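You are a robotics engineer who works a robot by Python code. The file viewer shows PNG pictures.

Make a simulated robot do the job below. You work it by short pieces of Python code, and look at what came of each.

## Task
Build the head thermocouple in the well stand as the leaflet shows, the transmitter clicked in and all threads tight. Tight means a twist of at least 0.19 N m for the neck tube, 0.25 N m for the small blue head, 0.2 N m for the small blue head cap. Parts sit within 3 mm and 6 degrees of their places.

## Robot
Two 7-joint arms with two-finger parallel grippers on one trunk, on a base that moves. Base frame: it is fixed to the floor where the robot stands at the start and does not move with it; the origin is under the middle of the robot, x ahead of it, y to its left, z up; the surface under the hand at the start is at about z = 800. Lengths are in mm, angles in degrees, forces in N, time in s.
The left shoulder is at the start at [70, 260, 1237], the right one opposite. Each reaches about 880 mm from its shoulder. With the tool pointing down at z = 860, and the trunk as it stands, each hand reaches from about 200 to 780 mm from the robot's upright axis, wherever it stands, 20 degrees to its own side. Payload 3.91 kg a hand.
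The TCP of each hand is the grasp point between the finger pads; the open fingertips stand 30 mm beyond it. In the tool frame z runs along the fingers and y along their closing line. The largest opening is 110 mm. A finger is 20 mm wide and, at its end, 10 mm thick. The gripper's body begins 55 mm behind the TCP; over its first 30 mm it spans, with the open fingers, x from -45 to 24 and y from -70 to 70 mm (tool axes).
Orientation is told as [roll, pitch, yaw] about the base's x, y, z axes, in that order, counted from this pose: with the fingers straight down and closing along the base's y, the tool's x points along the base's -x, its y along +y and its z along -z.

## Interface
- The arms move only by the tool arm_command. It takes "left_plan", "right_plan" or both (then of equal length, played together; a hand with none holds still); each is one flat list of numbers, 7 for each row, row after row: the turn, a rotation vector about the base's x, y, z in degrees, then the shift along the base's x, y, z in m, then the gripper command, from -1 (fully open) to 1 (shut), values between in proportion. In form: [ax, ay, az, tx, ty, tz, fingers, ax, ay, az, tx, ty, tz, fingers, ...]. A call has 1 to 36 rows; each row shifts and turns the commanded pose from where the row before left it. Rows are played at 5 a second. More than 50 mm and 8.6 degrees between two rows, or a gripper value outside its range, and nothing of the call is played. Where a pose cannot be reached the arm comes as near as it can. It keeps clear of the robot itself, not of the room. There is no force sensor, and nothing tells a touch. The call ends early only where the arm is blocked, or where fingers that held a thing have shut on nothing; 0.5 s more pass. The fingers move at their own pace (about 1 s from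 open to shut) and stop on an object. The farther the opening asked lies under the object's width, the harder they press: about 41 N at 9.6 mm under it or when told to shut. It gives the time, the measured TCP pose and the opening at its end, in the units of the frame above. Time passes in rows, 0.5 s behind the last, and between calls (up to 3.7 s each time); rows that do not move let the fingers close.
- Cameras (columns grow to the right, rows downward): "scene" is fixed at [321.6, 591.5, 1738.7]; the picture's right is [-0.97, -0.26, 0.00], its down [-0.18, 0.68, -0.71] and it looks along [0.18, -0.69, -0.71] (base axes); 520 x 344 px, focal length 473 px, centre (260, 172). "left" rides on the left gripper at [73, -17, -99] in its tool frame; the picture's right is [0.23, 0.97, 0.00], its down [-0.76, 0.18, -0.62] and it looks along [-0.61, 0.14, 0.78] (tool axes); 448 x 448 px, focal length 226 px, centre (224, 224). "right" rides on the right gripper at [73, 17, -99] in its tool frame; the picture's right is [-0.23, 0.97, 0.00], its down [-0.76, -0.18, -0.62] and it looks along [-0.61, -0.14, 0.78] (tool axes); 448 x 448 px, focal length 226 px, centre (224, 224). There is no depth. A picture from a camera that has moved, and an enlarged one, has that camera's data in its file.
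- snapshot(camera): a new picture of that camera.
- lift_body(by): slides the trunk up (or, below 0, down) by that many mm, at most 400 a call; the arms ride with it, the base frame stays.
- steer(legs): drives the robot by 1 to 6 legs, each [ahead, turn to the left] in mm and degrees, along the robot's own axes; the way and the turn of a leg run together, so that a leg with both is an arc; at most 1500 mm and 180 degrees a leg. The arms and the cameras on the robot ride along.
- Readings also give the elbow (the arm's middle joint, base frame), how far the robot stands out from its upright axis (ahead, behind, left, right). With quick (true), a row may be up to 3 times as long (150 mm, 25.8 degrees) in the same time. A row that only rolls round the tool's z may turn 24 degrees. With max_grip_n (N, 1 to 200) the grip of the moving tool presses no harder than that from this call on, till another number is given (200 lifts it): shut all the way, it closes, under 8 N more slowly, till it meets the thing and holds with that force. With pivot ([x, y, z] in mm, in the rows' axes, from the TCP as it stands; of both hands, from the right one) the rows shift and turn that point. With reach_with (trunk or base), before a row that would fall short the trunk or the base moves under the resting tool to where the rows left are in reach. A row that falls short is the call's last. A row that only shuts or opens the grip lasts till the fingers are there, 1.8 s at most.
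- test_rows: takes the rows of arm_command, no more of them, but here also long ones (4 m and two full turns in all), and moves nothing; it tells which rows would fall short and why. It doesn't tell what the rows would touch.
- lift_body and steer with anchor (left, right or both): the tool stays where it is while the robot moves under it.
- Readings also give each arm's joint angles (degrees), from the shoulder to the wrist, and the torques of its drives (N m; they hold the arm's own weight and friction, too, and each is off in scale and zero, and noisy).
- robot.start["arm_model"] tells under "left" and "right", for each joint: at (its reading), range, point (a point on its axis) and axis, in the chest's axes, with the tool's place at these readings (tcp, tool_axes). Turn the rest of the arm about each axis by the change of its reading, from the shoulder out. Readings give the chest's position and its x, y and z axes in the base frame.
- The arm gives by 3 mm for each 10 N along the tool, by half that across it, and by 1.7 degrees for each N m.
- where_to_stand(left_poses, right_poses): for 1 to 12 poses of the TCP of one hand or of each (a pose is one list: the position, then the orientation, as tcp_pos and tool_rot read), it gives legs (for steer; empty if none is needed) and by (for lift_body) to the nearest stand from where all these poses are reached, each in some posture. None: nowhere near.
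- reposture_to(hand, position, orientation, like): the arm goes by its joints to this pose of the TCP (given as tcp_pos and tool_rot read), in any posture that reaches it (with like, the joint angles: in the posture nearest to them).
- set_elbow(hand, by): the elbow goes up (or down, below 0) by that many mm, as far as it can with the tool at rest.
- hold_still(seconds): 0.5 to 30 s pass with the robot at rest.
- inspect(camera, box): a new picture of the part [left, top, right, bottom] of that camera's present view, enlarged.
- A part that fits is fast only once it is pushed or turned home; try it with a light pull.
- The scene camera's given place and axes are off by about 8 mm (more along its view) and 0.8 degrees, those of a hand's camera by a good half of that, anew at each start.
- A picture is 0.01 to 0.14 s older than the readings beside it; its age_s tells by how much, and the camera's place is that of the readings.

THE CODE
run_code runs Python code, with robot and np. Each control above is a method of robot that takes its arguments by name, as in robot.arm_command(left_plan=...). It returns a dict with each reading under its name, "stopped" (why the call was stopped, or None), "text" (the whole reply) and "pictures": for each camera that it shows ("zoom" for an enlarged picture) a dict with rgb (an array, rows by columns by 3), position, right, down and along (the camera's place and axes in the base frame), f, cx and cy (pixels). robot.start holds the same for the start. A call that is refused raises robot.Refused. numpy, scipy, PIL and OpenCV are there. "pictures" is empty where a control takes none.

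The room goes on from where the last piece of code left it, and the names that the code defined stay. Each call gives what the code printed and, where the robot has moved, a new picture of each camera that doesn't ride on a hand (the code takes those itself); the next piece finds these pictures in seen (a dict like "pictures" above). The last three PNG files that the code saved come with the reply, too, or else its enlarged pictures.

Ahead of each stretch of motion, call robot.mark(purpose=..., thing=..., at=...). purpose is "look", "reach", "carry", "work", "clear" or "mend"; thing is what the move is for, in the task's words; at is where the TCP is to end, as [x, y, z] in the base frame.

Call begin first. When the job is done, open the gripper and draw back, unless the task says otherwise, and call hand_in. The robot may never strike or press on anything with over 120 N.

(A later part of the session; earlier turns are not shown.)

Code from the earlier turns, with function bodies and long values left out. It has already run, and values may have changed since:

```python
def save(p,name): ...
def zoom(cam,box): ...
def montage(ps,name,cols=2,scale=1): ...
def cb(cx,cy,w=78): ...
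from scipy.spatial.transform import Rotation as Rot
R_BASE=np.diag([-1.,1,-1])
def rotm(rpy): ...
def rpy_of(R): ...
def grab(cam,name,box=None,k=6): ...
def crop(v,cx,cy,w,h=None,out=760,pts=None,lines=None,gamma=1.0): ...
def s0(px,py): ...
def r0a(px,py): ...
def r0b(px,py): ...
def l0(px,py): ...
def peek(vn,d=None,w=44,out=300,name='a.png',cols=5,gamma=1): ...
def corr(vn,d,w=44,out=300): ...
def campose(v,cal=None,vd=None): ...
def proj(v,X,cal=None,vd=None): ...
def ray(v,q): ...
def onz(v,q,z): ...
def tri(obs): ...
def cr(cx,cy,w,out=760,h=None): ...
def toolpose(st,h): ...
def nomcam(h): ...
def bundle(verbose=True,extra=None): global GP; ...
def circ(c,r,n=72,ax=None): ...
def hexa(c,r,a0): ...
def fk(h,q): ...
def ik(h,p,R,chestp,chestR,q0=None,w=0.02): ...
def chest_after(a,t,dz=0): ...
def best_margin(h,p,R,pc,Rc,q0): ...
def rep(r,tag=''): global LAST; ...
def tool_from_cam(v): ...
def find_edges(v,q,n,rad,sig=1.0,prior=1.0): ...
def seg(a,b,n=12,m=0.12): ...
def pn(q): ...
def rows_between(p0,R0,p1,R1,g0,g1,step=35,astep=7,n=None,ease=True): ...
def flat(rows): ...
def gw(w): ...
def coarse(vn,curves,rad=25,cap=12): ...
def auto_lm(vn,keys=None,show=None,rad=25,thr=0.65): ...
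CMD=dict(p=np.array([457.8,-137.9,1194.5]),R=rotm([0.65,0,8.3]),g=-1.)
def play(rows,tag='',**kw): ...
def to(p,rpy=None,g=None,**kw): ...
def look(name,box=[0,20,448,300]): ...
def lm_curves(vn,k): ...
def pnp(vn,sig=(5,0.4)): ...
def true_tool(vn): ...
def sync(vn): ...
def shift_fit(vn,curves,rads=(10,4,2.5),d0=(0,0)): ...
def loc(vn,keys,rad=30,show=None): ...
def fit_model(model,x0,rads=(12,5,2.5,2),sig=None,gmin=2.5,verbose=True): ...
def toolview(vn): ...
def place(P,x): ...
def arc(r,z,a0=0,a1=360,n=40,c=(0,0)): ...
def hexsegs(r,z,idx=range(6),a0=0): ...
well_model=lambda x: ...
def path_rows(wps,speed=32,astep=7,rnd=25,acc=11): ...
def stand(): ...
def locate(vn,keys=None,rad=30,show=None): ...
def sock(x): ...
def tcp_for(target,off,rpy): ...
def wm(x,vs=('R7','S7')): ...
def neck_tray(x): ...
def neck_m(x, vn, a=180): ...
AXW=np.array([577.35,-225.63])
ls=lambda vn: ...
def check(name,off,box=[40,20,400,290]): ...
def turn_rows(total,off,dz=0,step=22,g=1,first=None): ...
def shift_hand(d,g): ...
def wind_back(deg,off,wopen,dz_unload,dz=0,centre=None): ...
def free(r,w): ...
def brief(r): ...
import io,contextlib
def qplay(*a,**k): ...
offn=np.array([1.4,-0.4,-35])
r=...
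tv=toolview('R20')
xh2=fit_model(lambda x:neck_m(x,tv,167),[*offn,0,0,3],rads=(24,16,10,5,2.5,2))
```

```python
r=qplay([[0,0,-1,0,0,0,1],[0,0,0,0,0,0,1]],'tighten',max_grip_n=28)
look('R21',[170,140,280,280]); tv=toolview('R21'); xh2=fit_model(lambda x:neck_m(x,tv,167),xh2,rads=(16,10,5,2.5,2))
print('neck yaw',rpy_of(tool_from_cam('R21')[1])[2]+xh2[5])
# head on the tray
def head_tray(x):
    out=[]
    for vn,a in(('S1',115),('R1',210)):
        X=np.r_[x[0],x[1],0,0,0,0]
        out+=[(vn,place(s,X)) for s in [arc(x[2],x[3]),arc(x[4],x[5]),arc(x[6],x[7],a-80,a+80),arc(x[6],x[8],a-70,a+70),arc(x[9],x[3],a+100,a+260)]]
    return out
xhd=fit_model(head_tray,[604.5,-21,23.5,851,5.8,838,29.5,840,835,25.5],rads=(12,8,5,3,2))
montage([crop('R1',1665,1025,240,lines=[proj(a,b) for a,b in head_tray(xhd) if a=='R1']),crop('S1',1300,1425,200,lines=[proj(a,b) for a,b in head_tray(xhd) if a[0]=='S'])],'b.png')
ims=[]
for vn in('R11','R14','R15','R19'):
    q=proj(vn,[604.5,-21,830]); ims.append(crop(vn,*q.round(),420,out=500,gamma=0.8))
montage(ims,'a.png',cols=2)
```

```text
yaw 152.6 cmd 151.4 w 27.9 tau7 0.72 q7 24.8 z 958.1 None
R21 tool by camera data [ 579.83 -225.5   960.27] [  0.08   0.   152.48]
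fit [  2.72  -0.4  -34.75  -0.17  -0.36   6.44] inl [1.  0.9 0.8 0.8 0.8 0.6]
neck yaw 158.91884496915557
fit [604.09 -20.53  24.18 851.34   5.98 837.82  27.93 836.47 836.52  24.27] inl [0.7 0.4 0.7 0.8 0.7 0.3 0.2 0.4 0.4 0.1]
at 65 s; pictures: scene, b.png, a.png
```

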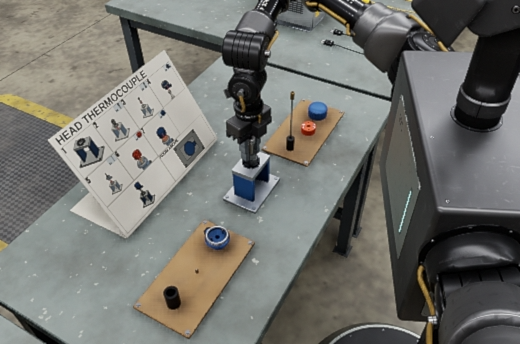

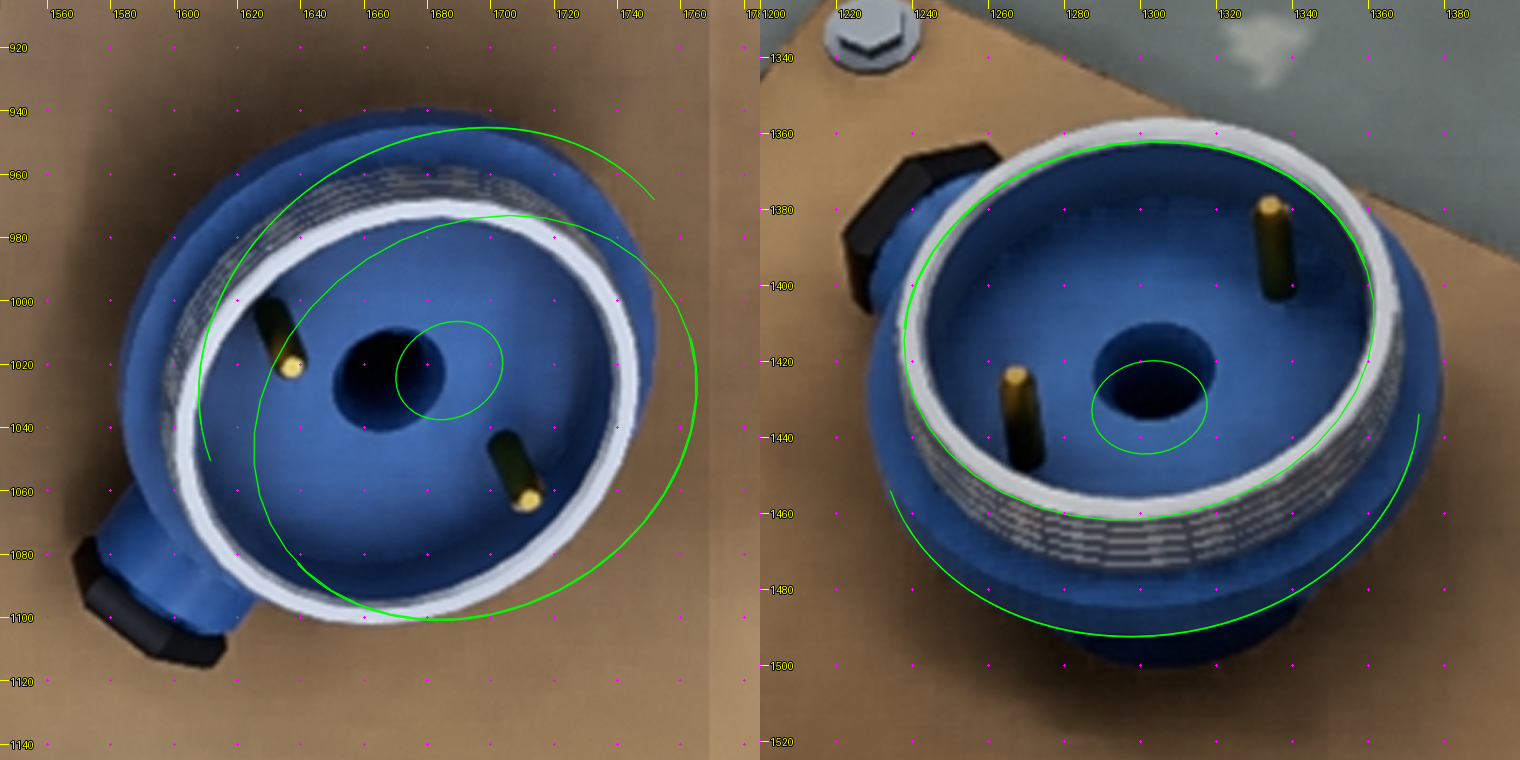

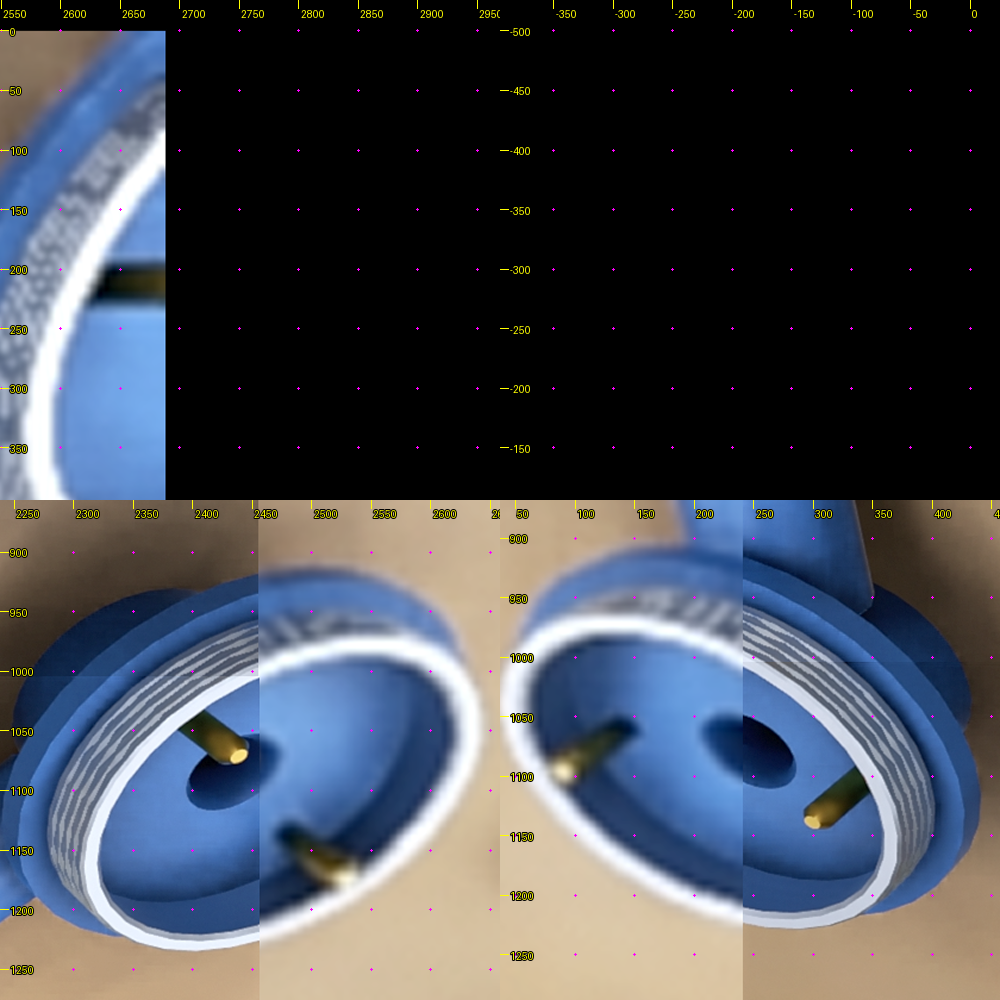

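```python
fa=cr(1665,1025,240); fb=cr(1300,1425,200)
hc,e=tri({'R1':fa(389,379),'S1':fb(394,371)}); print('hole',hc,e)
rc,e=tri({'R1':fa(406,411),'S1':fb(388,318)}); print('rim',rc,e)
p1,e=tri({'R1':fa(291,367),'S1':fb(510,205)}); print('pin1',p1,e)
p2,e=tri({'R1':fa(529,499),'S1':fb(256,375)}); print('pin2',p2,e, np.linalg.norm(p2-p1),np.degrees(np.arctan2(*(p2-p1)[[1,0]])))
gc,e=tri({'R1':fa(152,659),'S1':fb(148,158)}); print('gland top outer corner',gc,e,np.linalg.norm((gc-hc)[:2]),np.degrees(np.arctan2(*(gc-hc)[[1,0]])))
def head_tray(x):
    out=[]
    for vn,a in(('S1',115),('R1',210)):
        X=np.r_[x[0],x[1],0,0,0,0]
        out+=[(vn,place(s,X)) for s in [arc(x[2],x[3]),arc(x[4],x[5]),arc(x[6],x[7],a-80,a+80),arc(x[6],x[8],a-70,a+70),arc(x[9],x[3],a+100,a+260)]]
    out+=[('S1',place(arc(x[10],806,80,150),X))]
    return out
xhd=fit_model(head_tray,[hc[0],hc[1],23,rc[2],6,hc[2],29.5,hc[2],hc[2]-5,25,16],rads=(5,3,2))
montage([crop('R1',1665,1025,240,out=600,lines=[proj(a,b) for a,b in head_tray(xhd) if a=='R1']),crop('S1',1300,1425,200,out=600,lines=[proj(a,b) for a,b in head_tray(xhd) if a[0]=='S'])],'b.png')
```

```text
hole [605.82 -26.72 835.35] [0.1 0.1]
rim [605.56 -26.61 844.53] [0.26 0.26]
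pin1 [596.73 -40.63 849.11] [0.07 0.07]
pin2 [615.04 -13.1  849.13] [0.09 0.09] 33.056219059717044 56.36163734594401
gland top outer corner [642.88 -51.4  828.89] [0.22 0.22] 44.520497342854426 -33.66419339697124
fit [605.89 -26.74  23.5  845.07   6.28 835.43  30.01 835.34 830.43  25.76  16.73] inl [0.6 1.  0.8 1.  1.  0.8 1.  1.  1.  1.  1. ]
at 65 s; pictures: b.png
```

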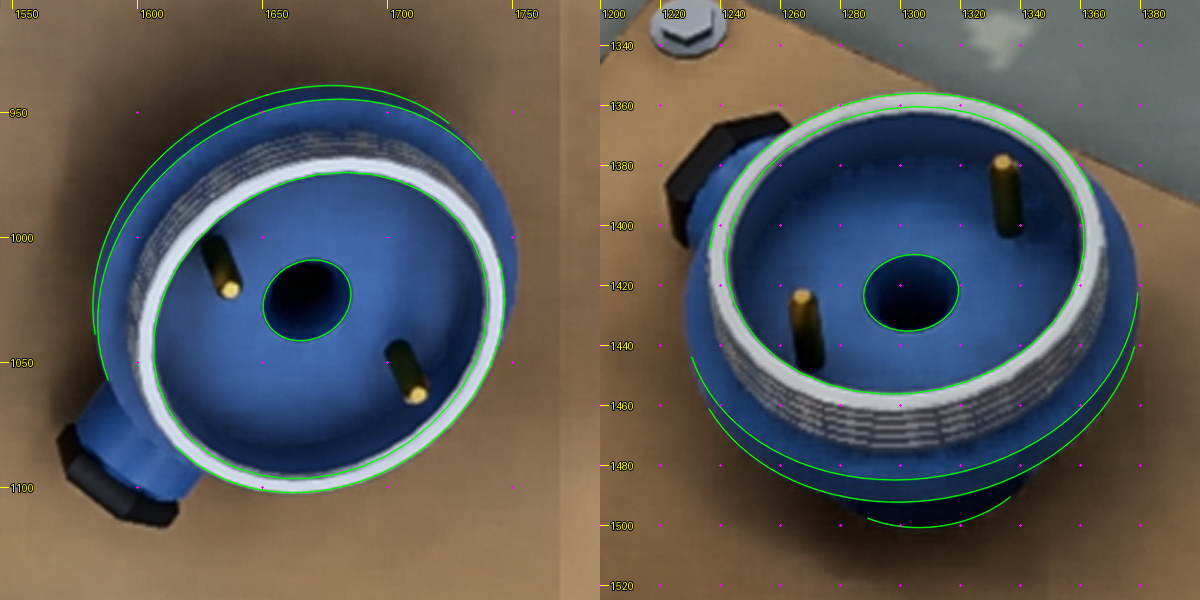

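```python
robot.mark(purpose='clear',thing='neck tube',at=[578,-226,1030])
r=qplay([[0,0,1,0,0,0.001,gw(50)]],'release')
robot.mark(purpose='reach',thing='small blue head',at=[605.9,-26.7,868])
p0=CMD['p']; CMD['yaw0']=-208
rows=path_rows([([p0[0],p0[1],1040],-185,gw(66)),([605.9,-26.7,960],-30,gw(70)),([605.9,-26.7,882],-15,None)],rnd=22,astep=8.4,speed=26)
print(len(rows),robot.test_rows(right_plan=flat(rows))['text'])
r=play(rows,'to head')
look('R22',[0,20,448,290]); locate('R22')
def head_m(x,vn,a=167,pins=True):
    # origin: floor of the head, x axis: gland
    c=[arc(6.28,0),arc(23.5,9.6,a-60,a+60),arc(30,0,a-55,a+55),arc(30,-5,a-45,a+45),arc(23.5,9.6,a+125,a+235)]
    if pins: c+=[arc(1.0,13.7,c=(0,16.5),n=14),arc(1.0,13.7,c=(0,-16.5),n=14)]
    return [(vn,place(s,x)) for s in c]
xH=np.array([605.89,-26.74,835.4,0,0,-33.65])
xH2=fit_model(lambda x:head_m(x,'R22',186),xH,rads=(8,5,3,2))
montage([crop('R22',1344,1100,800,lines=[proj(a,b) for a,b in head_m(xH2,'R22',186)])],'a.png',cols=1)
```

```text
yaw 152.6 cmd 152.4 w 49.9 tau7 0.15 q7 24.7 z 958.6 None
27 every row is in reach
to head stopped None t 71.2 tcp [607.4, -25.1, 880.5] [0.1, -0.2, -14.8] w 70.2
   q [100.7, 11.5, -126.7, 104.6, -54.1, 0.6, -154.8] tau [21.18, -0.93, 7.03, -3.47, -0.18, -0.14, 0.14] chest [117.8, 11.3, 1241.5] [90.5, 7.5, 10.1]
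   cmd [605.9 -26.7 882. ] [  0.   0. -15.] 27 rows
R22 tool by camera data [607.56 -25.43 882.33] [  0.15  -0.21 -14.98]
R22 pnp n 1 rms 0.01 max 0.0 d [-0.73 -0.33 -0.07  0.   -0.    0.  ]
R22 ['LTfr'] TRUE [606.95 -25.93 882.17] [  0.15  -0.21 -14.98] true-camdata [-0.61 -0.51 -0.16] [-0.  0. -0.]
fit [606.66 -27.16 833.35   0.23  -0.25 -31.28] inl [0.5 0.6 1.  1.  1.  0.1 0.8]
at 71 s; pictures: scene, a.png
```

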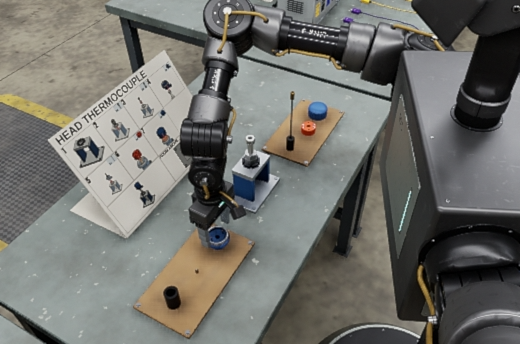

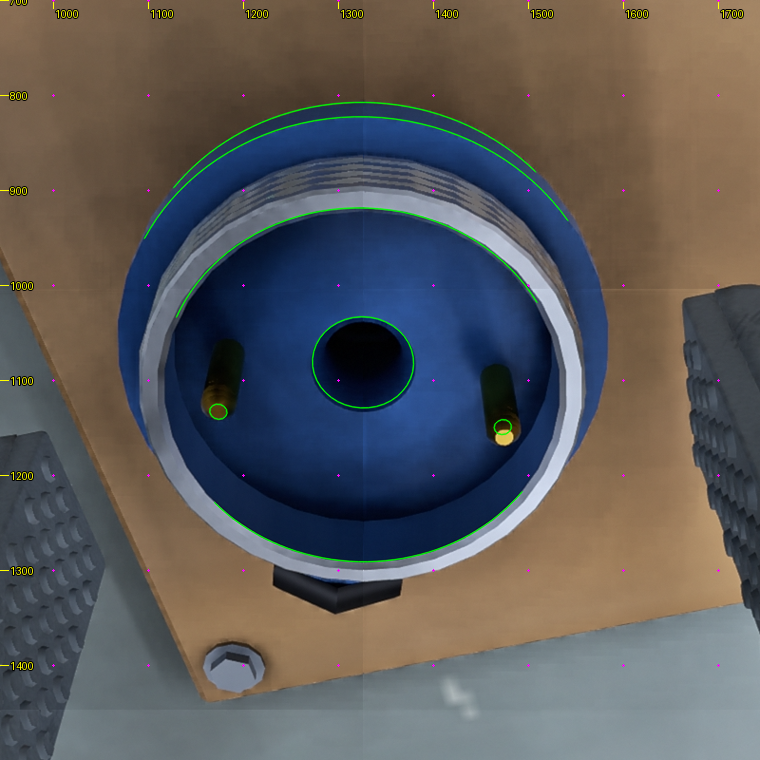

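```python
HD=np.array([6.28,23.0,25.76,9.6,30,5,14.0])
def head_m(x,vn,a=167,pins=(1,-1),D=None,far=True):
    D=HD if D is None else D
    c=[arc(D[0],0),arc(D[1],D[3],a-60,a+60),arc(D[4],0,a-55,a+55),arc(D[4],-D[5],a-45,a+45)]
    if far: c+=[arc(D[1],D[3],a+125,a+235),arc(D[2],D[3],a+125,a+235),arc(D[1],0,a+125,a+235)]
    c+=[arc(0.95,D[6],c=(0,16.5*s),n=14) for s in pins]
    return [(vn,place(s,x)) for s in c]
def m(x):
    X=np.r_[x[:3],0,0,x[3]]; X2=X+np.r_[x[4:7],0,0,0]
    return head_m(X,'S1',149,D=x[7:])+head_m(X,'R1',244,D=x[7:])+head_m(X2,'R22',186,D=x[7:])
x=fit_model(m,np.r_[605.89,-26.74,835.4,-33.65,0,0,0,HD],rads=(5,3,2,2),sig=[5]*4+[.3]*3+[1]*7); HD=x[7:]
p,R=true_tool('R22'); print('hand relative: ',p-x[4:7])
montage([crop('R22',1344,1100,640,out=600,lines=[proj(a,b) for a,b in m(x) if a=='R22'])],'a.png',cols=1)
xH=x.copy()
```

```text
fit [605.9  -26.78 835.18 -33.89   0.28  -0.07  -0.09   6.43  23.07  26.11   9.25  29.94   4.96  14.15] inl [1.  1.  1.  1.  0.9 1.  0.5 1.  1.  1.  1.  1.  1.  0.7 1.  0.7 1.  1.  1.  1.  1.  1.  1.  0.9 1.  0.7 0.7]
hand relative:  [606.66 -25.87 882.26]
at 71 s; pictures: a.png
```

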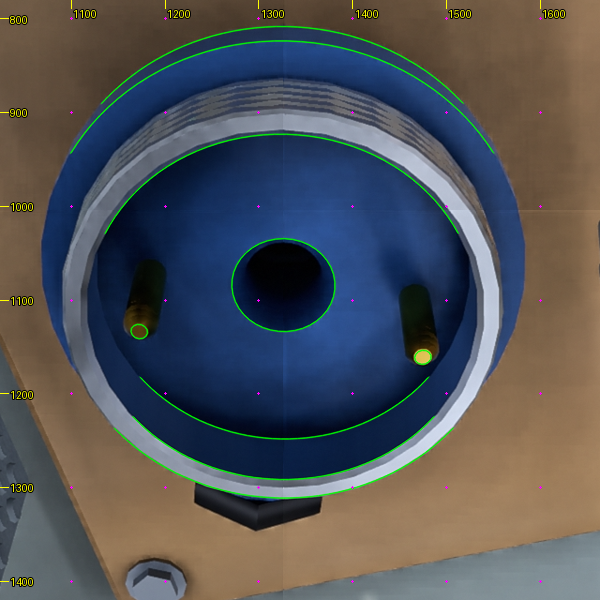

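```python
CMD['p']=np.array([606.5,-26.0,882.26])
rows=path_rows([([606.0,-26.4,868.3],None,gw(60))],speed=7,acc=4)+[[0,0,0,0,0,0,1]]
r=play(rows,'grip head',max_grip_n=26)
look('R23',[150,120,330,290]); tv=toolview('R23')
xh=fit_model(lambda x:head_m(x,tv,186),[0,-0.43,-32.5,0,0,-19],rads=(16,10,5,3,2))
montage([crop(tv,1344,1150,700,out=600,lines=[proj(a,b) for a,b in head_m(xh,tv,186)])],'a.png',cols=1)
```

```text
grip head stopped None t 73.6 tcp [606.9, -27.4, 866.9] [0.1, -0.1, -14.6] w 50.7
   q [99.2, 11.3, -127.3, 103.7, -53.5, -0.4, -155.5] tau [22.87, -1.59, 7.06, -3.47, -0.14, -0.02, 0.15] chest [118.1, 11.4, 1241.5] [90.5, 7.5, 10.1]
   cmd [606.  -26.4 868.3] [  0.   0. -15.] 5 rows
R23 tool by camera data [606.74 -26.31 869.17] [  0.04   0.01 -14.8 ]
fit [  0.26  -0.32 -33.05  -0.05   0.22 -19.78] inl [1.  1.  1.  1.  1.  1.  1.  0.6 1. ]
at 74 s; pictures: scene, a.png
```

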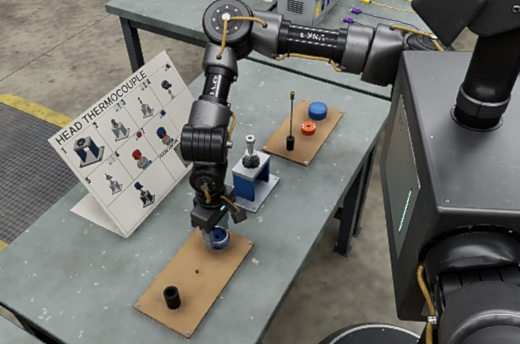

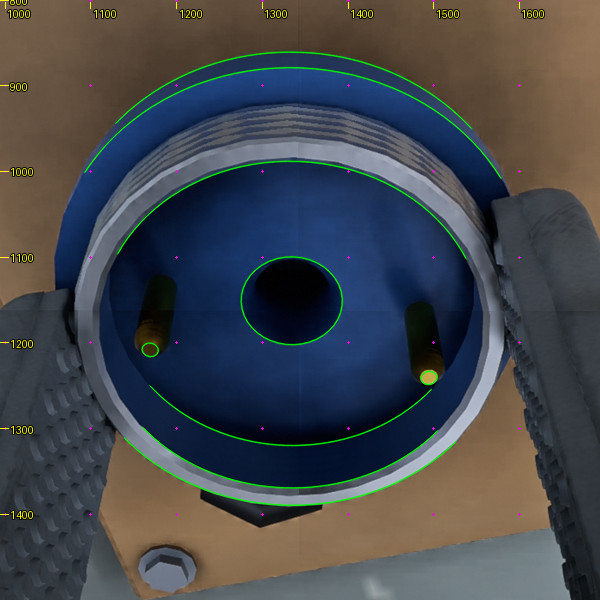

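```python
grab('scene','S23',[205,100,290,190])
xN=fit_model(lambda x:[(a,b) for a,b in neck_m(x,'S23',128)]+[('S23',place(arc(10.69,62.05),x))],[*AXW,924.2,0,0,-21],sig=[.3,.3,.15,.3,.3,5],rads=(8,5,3))
NT=place(np.array([0,0,62.05]),xN); print('neck top',NT)
offh=xh[:3].copy(); o=[0,0,-102.5-xh[5]]
robot.mark(purpose='carry',thing='small blue head',at=[577.5,-225.6,1040])
p0=CMD['p']; tg=tcp_for([NT[0],NT[1],NT[2]+29.2+8],offh,o)
rows=path_rows([([p0[0],p0[1],930],None,None),([596,-100,1060],-55,None),([tg[0],tg[1],1080],o,None),(tg,None,None)],rnd=20,speed=27,acc=9)
r=play(rows,'head over neck')
c=check('R24',offh); tv=toolview('R24'); xh=fit_model(lambda x:head_m(x,tv,186),xh,rads=(16,10,5,3,2))
def world_of(vn,xh):
    p,R=true_tool(vn); H=R@R_BASE; Rw=Rot.from_matrix(H)*Rot.from_euler('zxy',[xh[5],xh[3],xh[4]],degrees=True); e=Rw.as_euler('zxy',degrees=True); return np.r_[p+H@xh[:3],e[1],e[2],e[0]]
grab('scene','S24',[205,80,290,190]); xw=world_of('R24',xh); print(xw)
xw2=fit_model(lambda x:head_m(x,'R24',186)+head_m(x,'S24',210),xw,rads=(6,3,2))
montage([crop('R24',1344,1100,900,lines=[proj(a,b) for a,b in head_m(xw2,'R24',186)]),crop('S24',1505,820,300,lines=[proj(a,b) for a,b in head_m(xw2,'S24',210)]+[proj('S24',circ(NT,10.7))])],'a.png')
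```

```text
fit [ 577.57 -225.99  924.3    -0.26    0.05  -21.28] inl [1.  1.  1.  0.9 1.  1.  1. ]
neck top [ 577.63 -225.71  986.35]
head over neck stopped None t 77.3 tcp [578.3, -226.0, 1057.3] [0.2, -0.4, -82.3] w 50.7
   q [127.6, 46.1, -123.6, 130.7, -70.0, 14.4, -97.8] tau [15.48, -7.1, 7.45, -4.53, -0.2, -0.2, 0.17] chest [117.4, 12.2, 1240.2] [90.5, 7.5, 10.1]
   cmd [ 577.92 -225.41 1056.6 ] [ -0.    -0.   -82.72] 17 rows
R24 tool by camera data [ 578.25 -224.55 1057.32] [  0.2   -0.37 -82.41]
R24 pnp n 2 rms 0.14 max 0.2 d [ 0.37  1.28 -0.29 -0.    0.02 -0.03]
R24 ['Tnl', 'Tfl'] TRUE [ 578.58 -225.41 1058.35] [  0.2   -0.38 -82.38] true-camdata [ 0.33 -0.86  1.03] [-0.   -0.    0.03]
   part origin [ 578.44 -225.91 1025.3 ] true-cmd [ 0.66 -0.    1.75] [-0.35 -0.25  0.33]
fit [  0.21  -0.33 -33.02  -0.07   0.25 -19.7 ] inl [1.  1.  0.9 1.  1.  1.  1.  0.6 0.6]
[ 578.42 -225.87 1025.33   -0.11   -0.15 -102.08]
fit [ 578.39 -226.19 1024.7    -1.28    0.34 -103.03] inl [1.  0.6 0.8 0.9 1.  1.  0.6 0.6 0.1 0.6 1.  0.8 0.9 0.8 0.6 0.2 0.7 1. ]
at 77 s; pictures: scene, a.png
```

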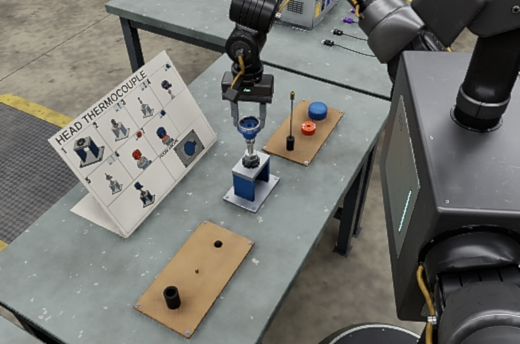

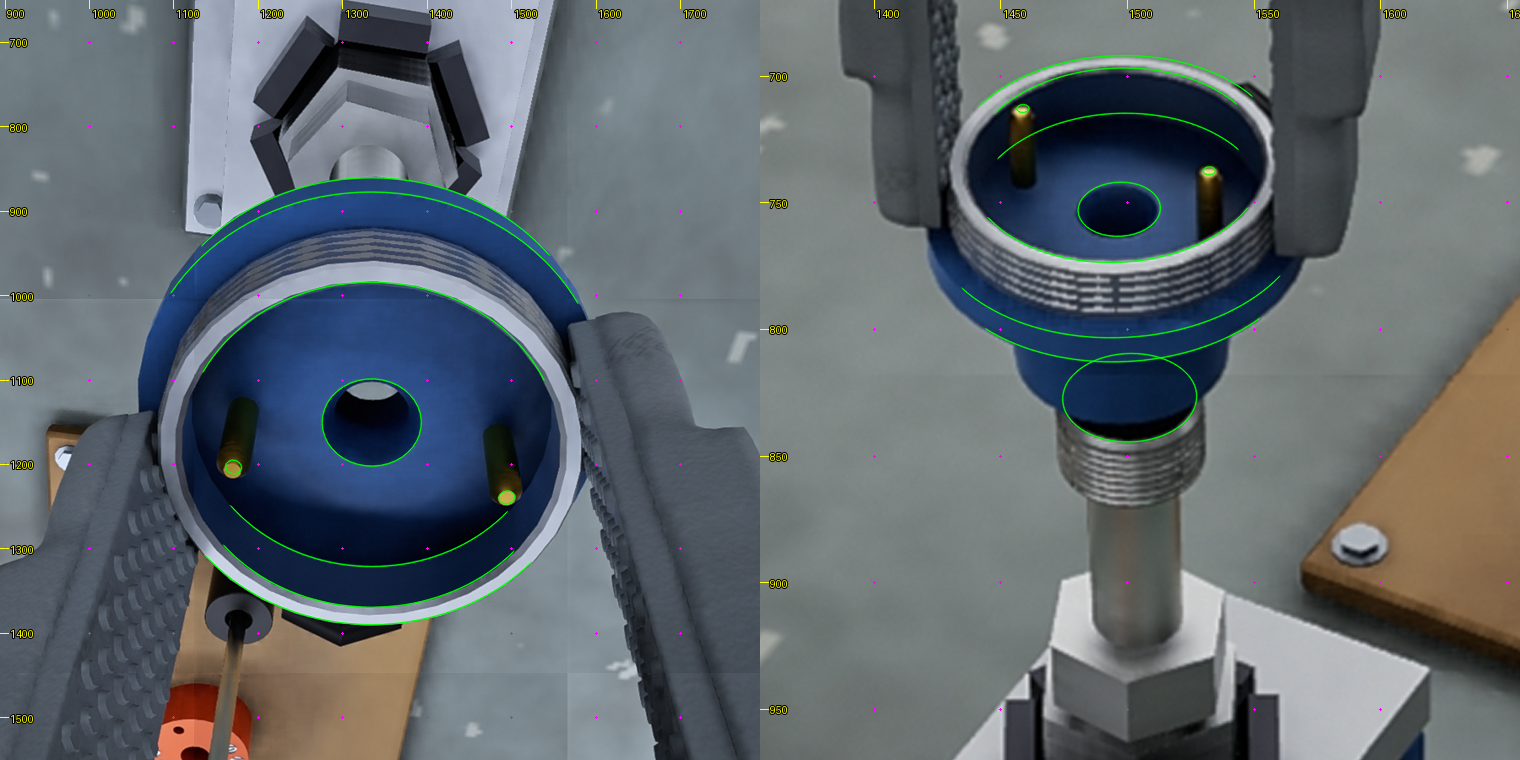

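```python
CMD['p']=np.array([578.55,-225.5,1058.0])
o=rpy_of(CMD['R'])
r=play(path_rows([(tcp_for([NT[0],NT[1],NT[2]+29.2+2],offh,o),o,None),(tcp_for([NT[0],NT[1],NT[2]+29.2-8.5],offh,o),o,None)],speed=3.5,acc=3,rnd=1),'head on')
def head_check(n,a_s=None,x0=None):
    global xh
    c=check('R%d'%n,offh); tv=toolview('R%d'%n); x0=xh if x0 is None else x0
    xh=fit_model(lambda x:head_m(x,tv,167-x0[5]),x0,rads=(16,10,5,3,2))
    xw=world_of('R%d'%n,xh); print('   world by hand cam',xw)
    grab('scene','S%d'%n,[205,90,290,145])
    montage([crop(tv,1344,1100,900,out=560,lines=[proj(a,b) for a,b in head_m(xh,tv,167-x0[5])]),crop('S%d'%n,1505,820,300,out=560,lines=[proj(a,b) for a,b in head_m(xw,'S%d'%n,107.6-xw[5])])],'a.png')
    return xw
xw=head_check(25)
```

```text
head on stopped None t 79.1 tcp [579.0, -225.2, 1039.2] [0.1, -0.4, -82.2] w 50.7
   q [124.9, 46.1, -124.1, 130.8, -69.1, 11.5, -97.8] tau [15.69, -7.45, 6.96, -5.56, -0.35, -0.16, 0.09] chest [117.2, 12.1, 1240.2] [90.5, 7.5, 10.1]
   cmd [ 577.92 -225.41 1040.1 ] [ -0.    -0.   -82.72] 7 rows
R25 tool by camera data [ 578.25 -225.95 1039.76] [  0.07  -0.3  -82.47]
R25 pnp n 2 rms 0.14 max 0.2 d [-1.32 -3.6   4.98  0.    0.01 -0.03]
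R25 ['Tnl', 'Tfl'] TRUE [ 576.94 -226.13 1033.61] [  0.06  -0.29 -82.44] true-camdata [-1.31 -0.19 -6.14] [-0.01  0.01  0.02]
   part origin [ 576.71 -226.59 1000.56] true-cmd [-0.98 -0.72 -6.49] [-0.28 -0.1   0.27]
fit [  0.18  -0.32 -33.06  -0.05   0.46 -19.87] inl [1.  1.  0.9 1.  1.  0.9 1.  0.7 0.7]
   world by hand cam [ 576.7  -226.51 1000.55    0.17    0.01 -102.31]
at 79 s; pictures: scene, a.png
```

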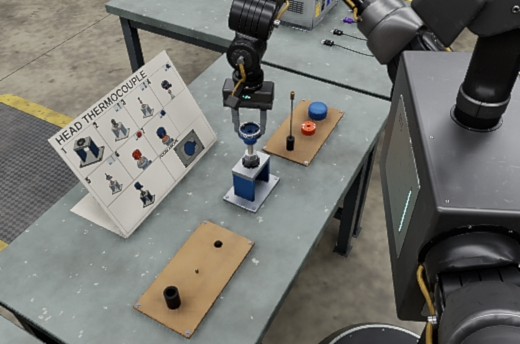

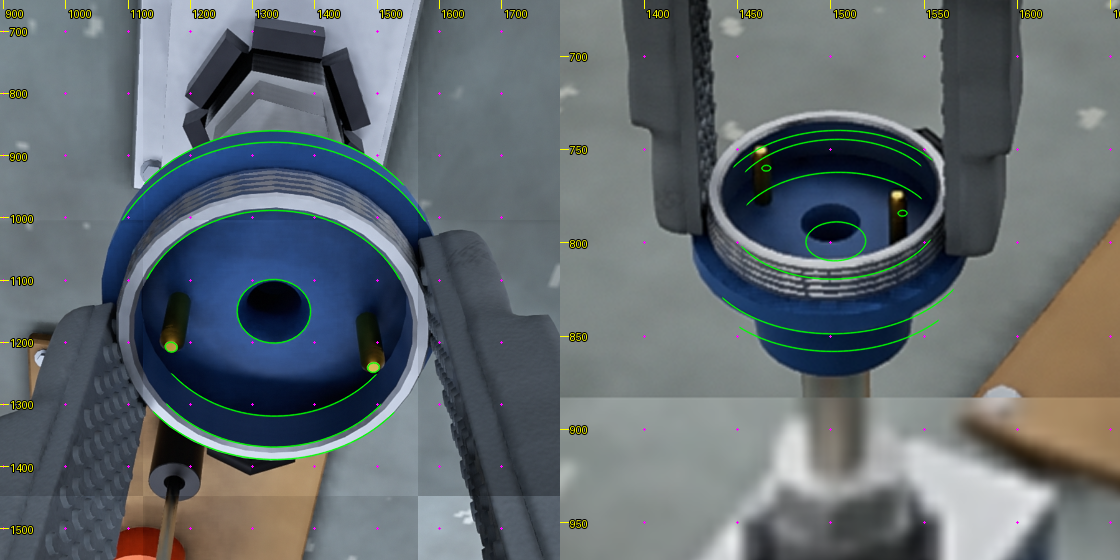

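```python
def head_scene(n,z0,yaw0,show=False,xy=None):
    vn='S%s'%n; grab('scene',vn,[205,95,290,150]); xy=NT[:2] if xy is None else xy
    x=fit_model(lambda x:head_m(x,vn,107.6-yaw0),[xy[0],xy[1],z0,0,0,yaw0],sig=[.5,.02,50,.02,.02,50],rads=(12,8,4,3))
    if show: return x,crop(vn,1503,790,200,out=560,lines=[proj(a,b) for a,b in head_m(x,vn,107.6-yaw0)])
    return x
x=head_scene(25,1006.7,-102.3); print('inserted',NT[2]+29.2-x[2],'cmd floor z',CMD['p'][2]-33.05)
```

```text
fit [ 577.48 -225.71 1006.34    0.      0.   -102.19] inl [1.  1.  0.6 0.9 0.4 1.  0.8 1.  1. ]
inserted 9.203159076285488 cmd floor z 1007.0502557571579
at 79 s; pictures: 810_zoom.png
```

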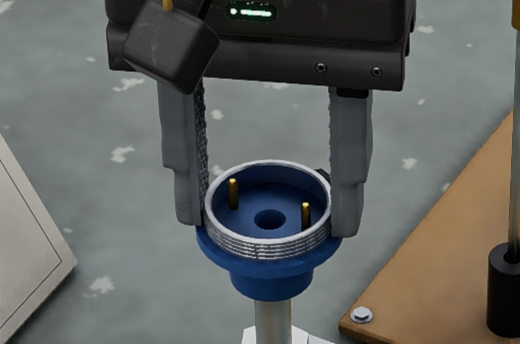

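```python
r=play([[0,0,0,0,0,-0.00175,1]]*2,'head down')
x,im=head_scene(26,1005,-102.3,True); print('inserted',NT[2]+29.2-x[2],'cmd floor z',CMD['p'][2]-33.05); montage([im],'a.png',cols=1)
```

```text
head down stopped None t 79.7 tcp [579.0, -224.9, 1039.2] [0.1, -0.3, -82.3] w 50.7
   q [124.7, 46.0, -124.1, 130.6, -69.1, 11.4, -97.9] tau [12.62, -6.82, 5.78, -4.66, 0.07, -0.17, 0.0] chest [114.3, 11.1, 1240.9] [90.5, 7.5, 10.1]
   cmd [ 577.92 -225.41 1036.6 ] [ -0.    -0.   -82.72] 2 rows
fit [ 577.59 -225.71 1006.03   -0.     -0.   -102.23] inl [1.  1.  0.6 0.9 0.5 1.  0.7 1.  1. ]
inserted 9.521105202832132 cmd floor z 1003.5502557571579
at 80 s; pictures: scene, a.png
```

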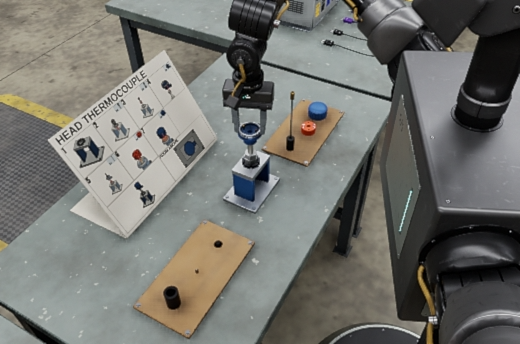

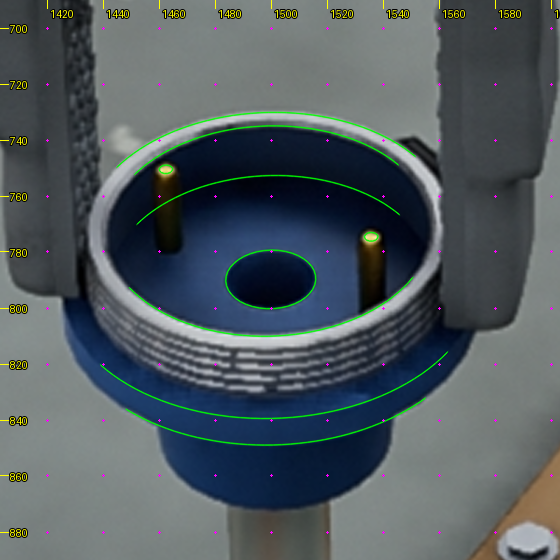

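```python
robot.mark(purpose='work',thing='small blue head',at=[577.9,-225.4,1035])
offh=np.array([0.2,-0.33,-33.05])
r=play(turn_rows(-260,offh,dz=-0.5,step=23.5),'turn')
def head_inhand(n,yaw_guess):
    global xh
    with contextlib.redirect_stdout(io.StringIO()): look('R%s'%n,[150,120,295,265])
    tv=toolview('R%s'%n); x0=xh.copy(); x0[5]=yaw_guess
    xh=fit_model(lambda x:head_m(x,tv,167-yaw_guess),x0,rads=(20,12,5,3,2))
    return crop(tv,1344,1130,620,out=560,lines=[proj(a,b) for a,b in head_m(xh,tv,167-yaw_guess)])
im0=head_inhand(27,-19.8)
x,im=head_scene(27,1005,-102.3-260,True); print('inserted',NT[2]+29.2-x[2],'cmd floor z',CMD['p'][2]+xh[2]); montage([im0,im],'a.png')
```

```text
turn stopped None t 82.7 tcp [578.4, -225.1, 1037.6] [-0.1, -0.3, 17.5] w 50.7
   q [120.2, 48.1, -117.3, 130.7, -73.8, 10.9, 162.2] tau [13.71, -5.83, 6.28, -3.98, -0.75, 0.07, 0.22] chest [116.4, 11.5, 1241.8] [90.5, 7.5, 10.0]
   cmd [ 577.33 -225.39 1036.1 ] [ 0.    0.   17.28] 13 rows
fit [  0.32  -0.31 -32.95   0.12   0.21 -20.3 ] inl [1.  1.  1.  1.  1.  0.9 1.  0.6 0.6]
fit [ 577.45 -225.71 1005.18   -0.     -0.   -369.88] inl [0.2 0.7 0.6 0.4 0.5 0.6 0.4 0.  0. ]
inserted 10.365861525417245 cmd floor z 1003.1542721302386
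at 83 s; pictures: scene, a.png
```

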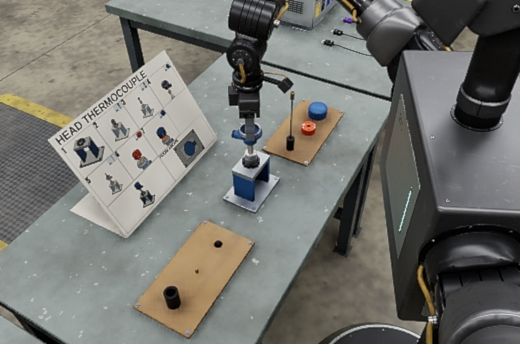

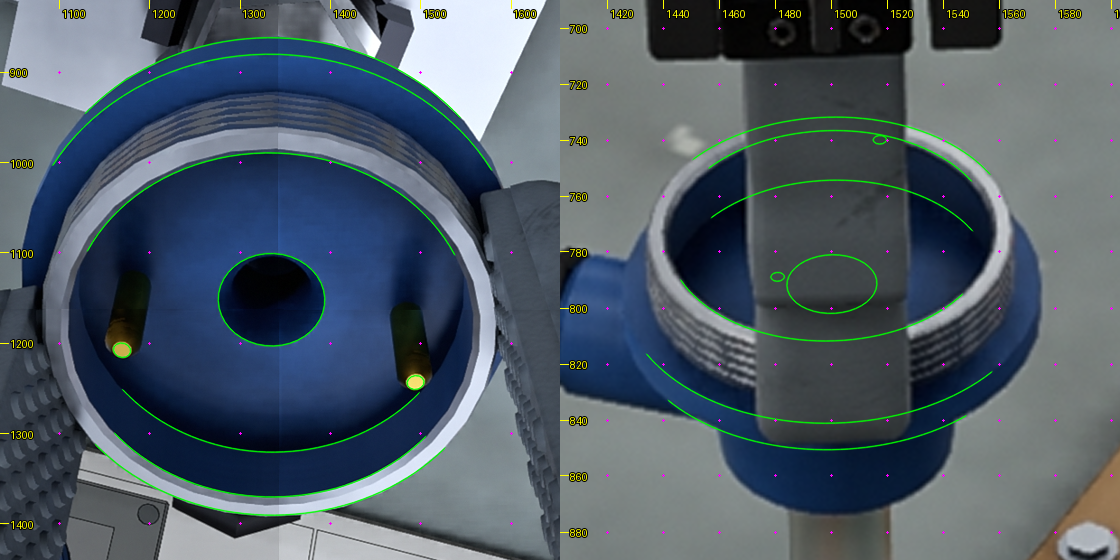

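```python
def stroke(back,turn,off,wopen,unload,feed,centre,**kw):
    rows=[[0,0,0,0,0,unload/1000,gw(wopen)],[0,0,0,0,0,0,gw(wopen)]]+wind_back(back,off,wopen,0,centre=centre)[1:]+[[0,0,0,0,0,0,1]]
    sv=dict(CMD)
    for w in rows: CMD['p']=CMD['p']+np.array(w[3:6])*1000; CMD['R']=Rot.from_rotvec(np.radians(w[:3])).as_matrix()@CMD['R']
    t=turn_rows(-turn,off,dz=-feed,step=23.5); CMD.update(sv)
    return play(rows+t,'stroke',**kw)
r=stroke(320,320,offh,66,2.0,2.2,[577.6,-225.65])
im0=head_inhand(28,-20.3+40)
print('head yaw',r['right_tool_rot'][2]+xh[5])
x,im=head_scene(28,1003.8,-102.3-580,True); print('inserted',NT[2]+29.2-x[2],'cmd floor z',CMD['p'][2]+xh[2]); montage([im0,im],'a.png')
```

```text
stroke stopped None t 90.9 tcp [578.0, -225.0, 1035.9] [0.1, -0.7, 17.2] w 50.6
   q [120.5, 48.2, -117.8, 131.2, -73.3, 10.3, 162.8] tau [12.81, -5.88, 6.03, -4.15, -0.58, 0.49, 0.19] chest [116.3, 11.4, 1241.3] [90.5, 7.5, 10.1]
   cmd [ 577.31 -225.39 1035.9 ] [ 0.    0.   17.28] 33 rows
fit [  0.68  -0.32 -32.67   0.09   0.06  21.39] inl [1.  1.  1.  0.9 1.  1.  0.9 0.8 0.7]
head yaw 38.59316945424045
fit [ 576.39 -225.71 1004.35    0.     -0.   -672.6 ] inl [0.3 0.8 0.6 0.7 0.5 0.6 0.5 0.1 0.2]
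inserted 11.196549376794565 cmd floor z 1003.2260439691304
at 91 s; pictures: scene, a.png
```

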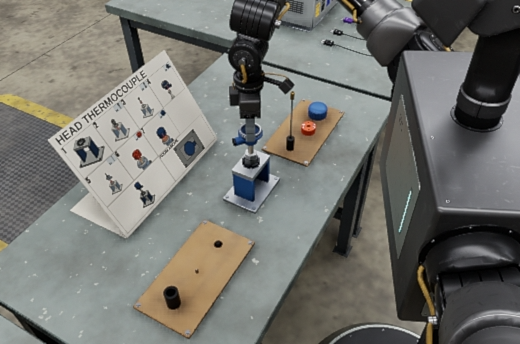

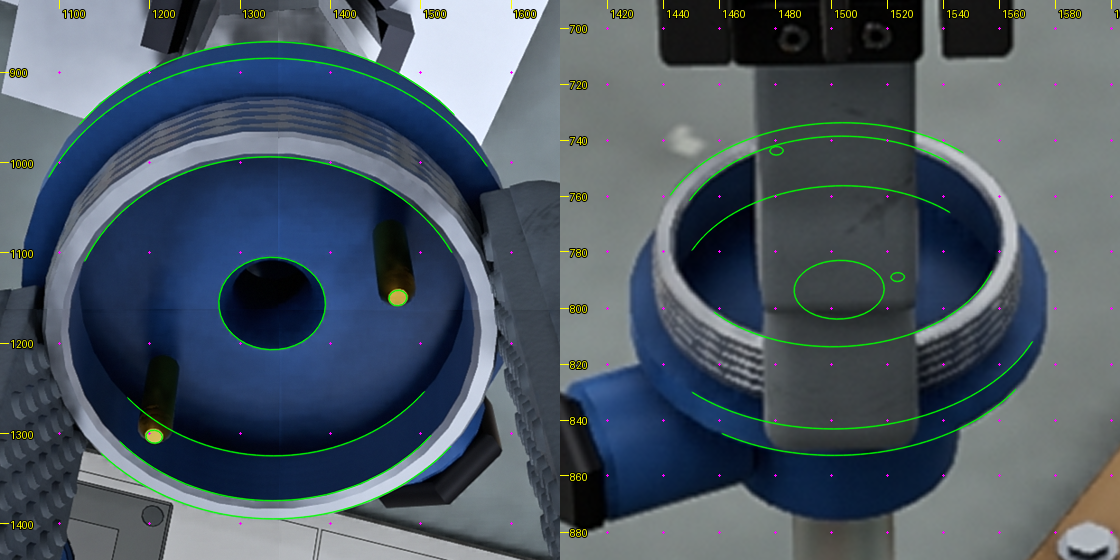

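```python
r=stroke(320,320,offh,66,1.0,2.0,[577.7,-225.65])
im0=head_inhand(29,21.4+41)
print('head yaw',r['right_tool_rot'][2]+xh[5])
x,im=head_scene(29,1002.6,-102.3-899,True); print('inserted',NT[2]+29.2-x[2],'cmd floor z',CMD['p'][2]+xh[2]); montage([im0,im],'a.png')
```

```text
stroke stopped None t 99.4 tcp [577.3, -226.7, 1034.2] [0.0, -0.5, 17.2] w 51.1
   q [120.4, 48.0, -118.2, 131.0, -73.0, 10.3, 162.5] tau [13.9, -5.83, 7.08, -4.38, -0.45, 0.45, 0.14] chest [116.3, 11.4, 1241.4] [90.5, 7.4, 10.0]
   cmd [ 577.41 -225.39 1034.9 ] [ 0.    0.   17.28] 33 rows
fit [  0.82  -0.31 -32.37   0.17  -0.13  60.97] inl [1.  1.  1.  1.  1.  1.  0.9 0.9 0.7]
head yaw 78.16894936658399
fit [  576.63  -225.71  1003.07     0.      -0.   -1001.64] inl [0.2 0.8 0.5 0.8 0.5 0.6 0.4 1.  1. ]
inserted 12.476224535402253 cmd floor z 1002.5288336186454
at 99 s; pictures: scene, a.png
```

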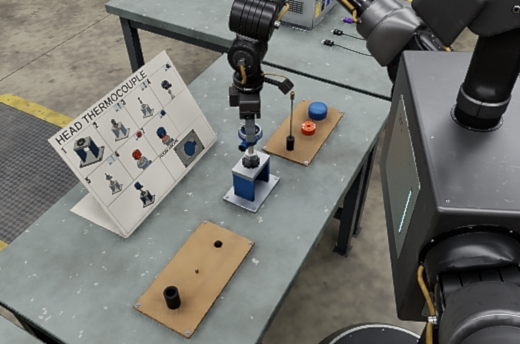

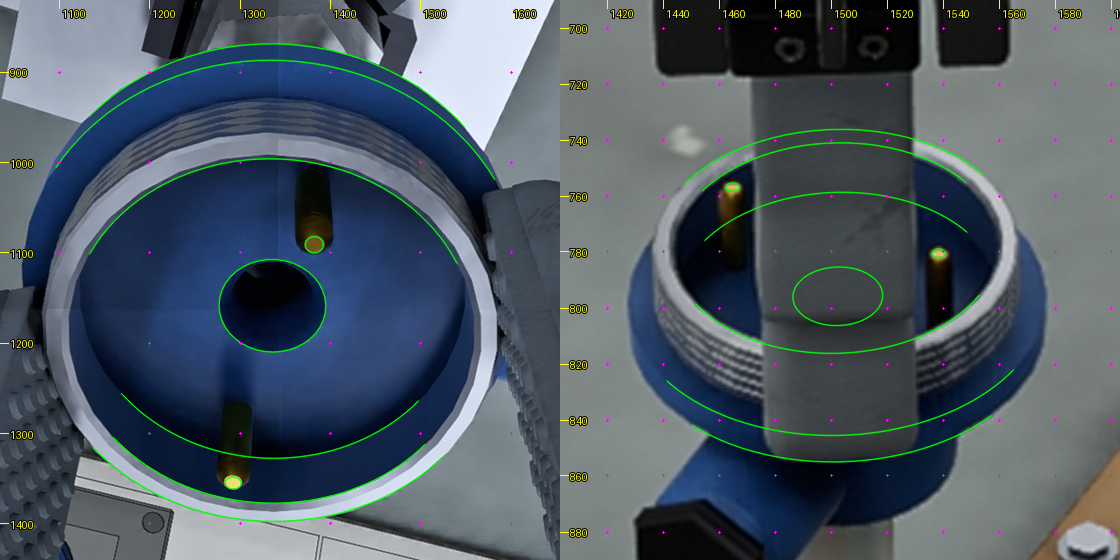

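```python
r=stroke(285,170,offh,66,1.2,1.5,[577.7,-225.65])
for k in range(4):
    r=qplay(turn_rows(-7,offh,dz=0),'tighten')
    if r['right_joint torques'][6]>0.6 or r['stopped']: break
im0=head_inhand(30,61+75+3)
print('head yaw',r['right_tool_rot'][2]+xh[5])
x,im=head_scene(30,1002.,-104,True); print('inserted',NT[2]+29.2-x[2],'cmd floor z',CMD['p'][2]+xh[2]); montage([im0,im],'a.png')
```

```text
stroke stopped None t 106.2 tcp [576.9, -224.8, 1034.9] [-0.3, -0.1, 132.9] w 50.7
   q [121.6, 47.6, -120.1, 130.8, -71.6, 10.6, 46.7] tau [13.83, -5.82, 5.52, -3.57, -1.0, 0.1, 0.55] chest [116.1, 11.6, 1241.9] [90.5, 7.4, 10.1]
   cmd [ 577.59 -226.02 1034.6 ] [ -0.     0.   132.28] 26 rows
   yaw 125.8 cmd 125.3 w 50.7 tau7 0.64 q7 53.7 z 1034.9 None
fit [  0.52  -0.33 -33.79  -0.07   0.01 135.74] inl [1.  1.  0.8 1.  1.  1.  0.9 0.9 0.6]
head yaw 261.53889040431017
fit [ 577.34 -225.71 1002.13    0.01    0.    -97.8 ] inl [1.  1.  0.8 0.9 0.8 1.  0.5 1.  1. ]
inserted 13.41946059516431 cmd floor z 1000.8072067100518
at 107 s; pictures: scene, a.png
```

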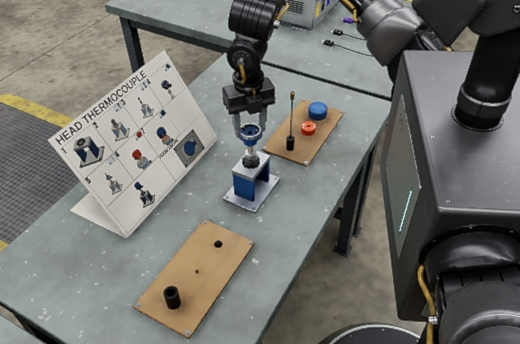

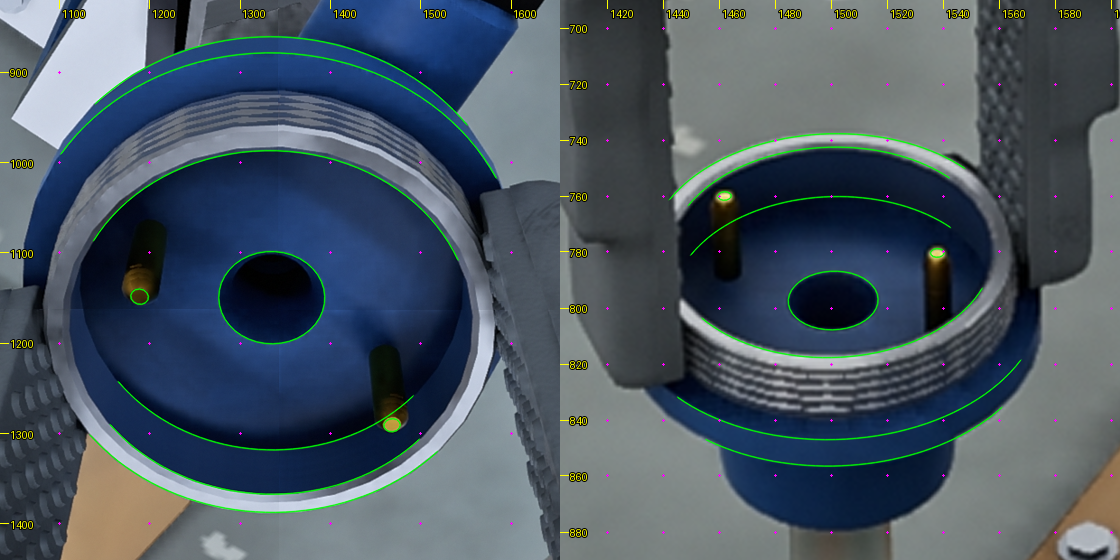

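```python
r=qplay(turn_rows(-3.3,offh,dz=0)*2,'tighten')
im0=head_inhand(31,137)
print('head yaw',r['right_tool_rot'][2]+xh[5])
x,im=head_scene(31,1002.,-104,True); print('inserted',NT[2]+29.2-x[2],'cmd floor z',CMD['p'][2]+xh[2])
# insert, transmitter, cap on the right tray
ims=[]
for vn in('S1','R0','R1','R5'):
    q=proj(vn,[[513.5,-406,1006],[513.5,-406,806]]); w=max(np.abs(q[0]-q[1]).max()*1.25,200); print(vn,q.round(),w)
    ims.append(crop(vn,*q.mean(0).round(),round(w),out=700,pts=q))
montage(ims[:3]+[im],'a.png')
```

```text
yaw 119.5 cmd 118.7 w 51.1 tau7 0.76 q7 59.8 z 1034.7 None
fit [  0.64  -0.3  -33.7   -0.01   0.06 137.  ] inl [1.  1.  0.8 1.  1.  1.  0.9 1.  0.6]
head yaw 256.5032634035856
fit [ 577.34 -225.71 1002.07    0.01   -0.   -102.53] inl [1.  1.  0.7 0.9 0.8 1.  0.7 1.  1. ]
inserted 13.480015712500972 cmd floor z 1000.8953748162246
S1 [[1754.  554.]
 [1739.  891.]] 421.17983143171557
R0 [[ 855. 1542.]
 [ 986. 1189.]] 441.1500699142664
R1 [[ 193. 1104.]
 [ 574.  828.]] 475.13972058431904
R5 [[ 970. 1926.]
 [1115. 1305.]] 776.3624002403399
at 107 s; pictures: scene, a.png
```

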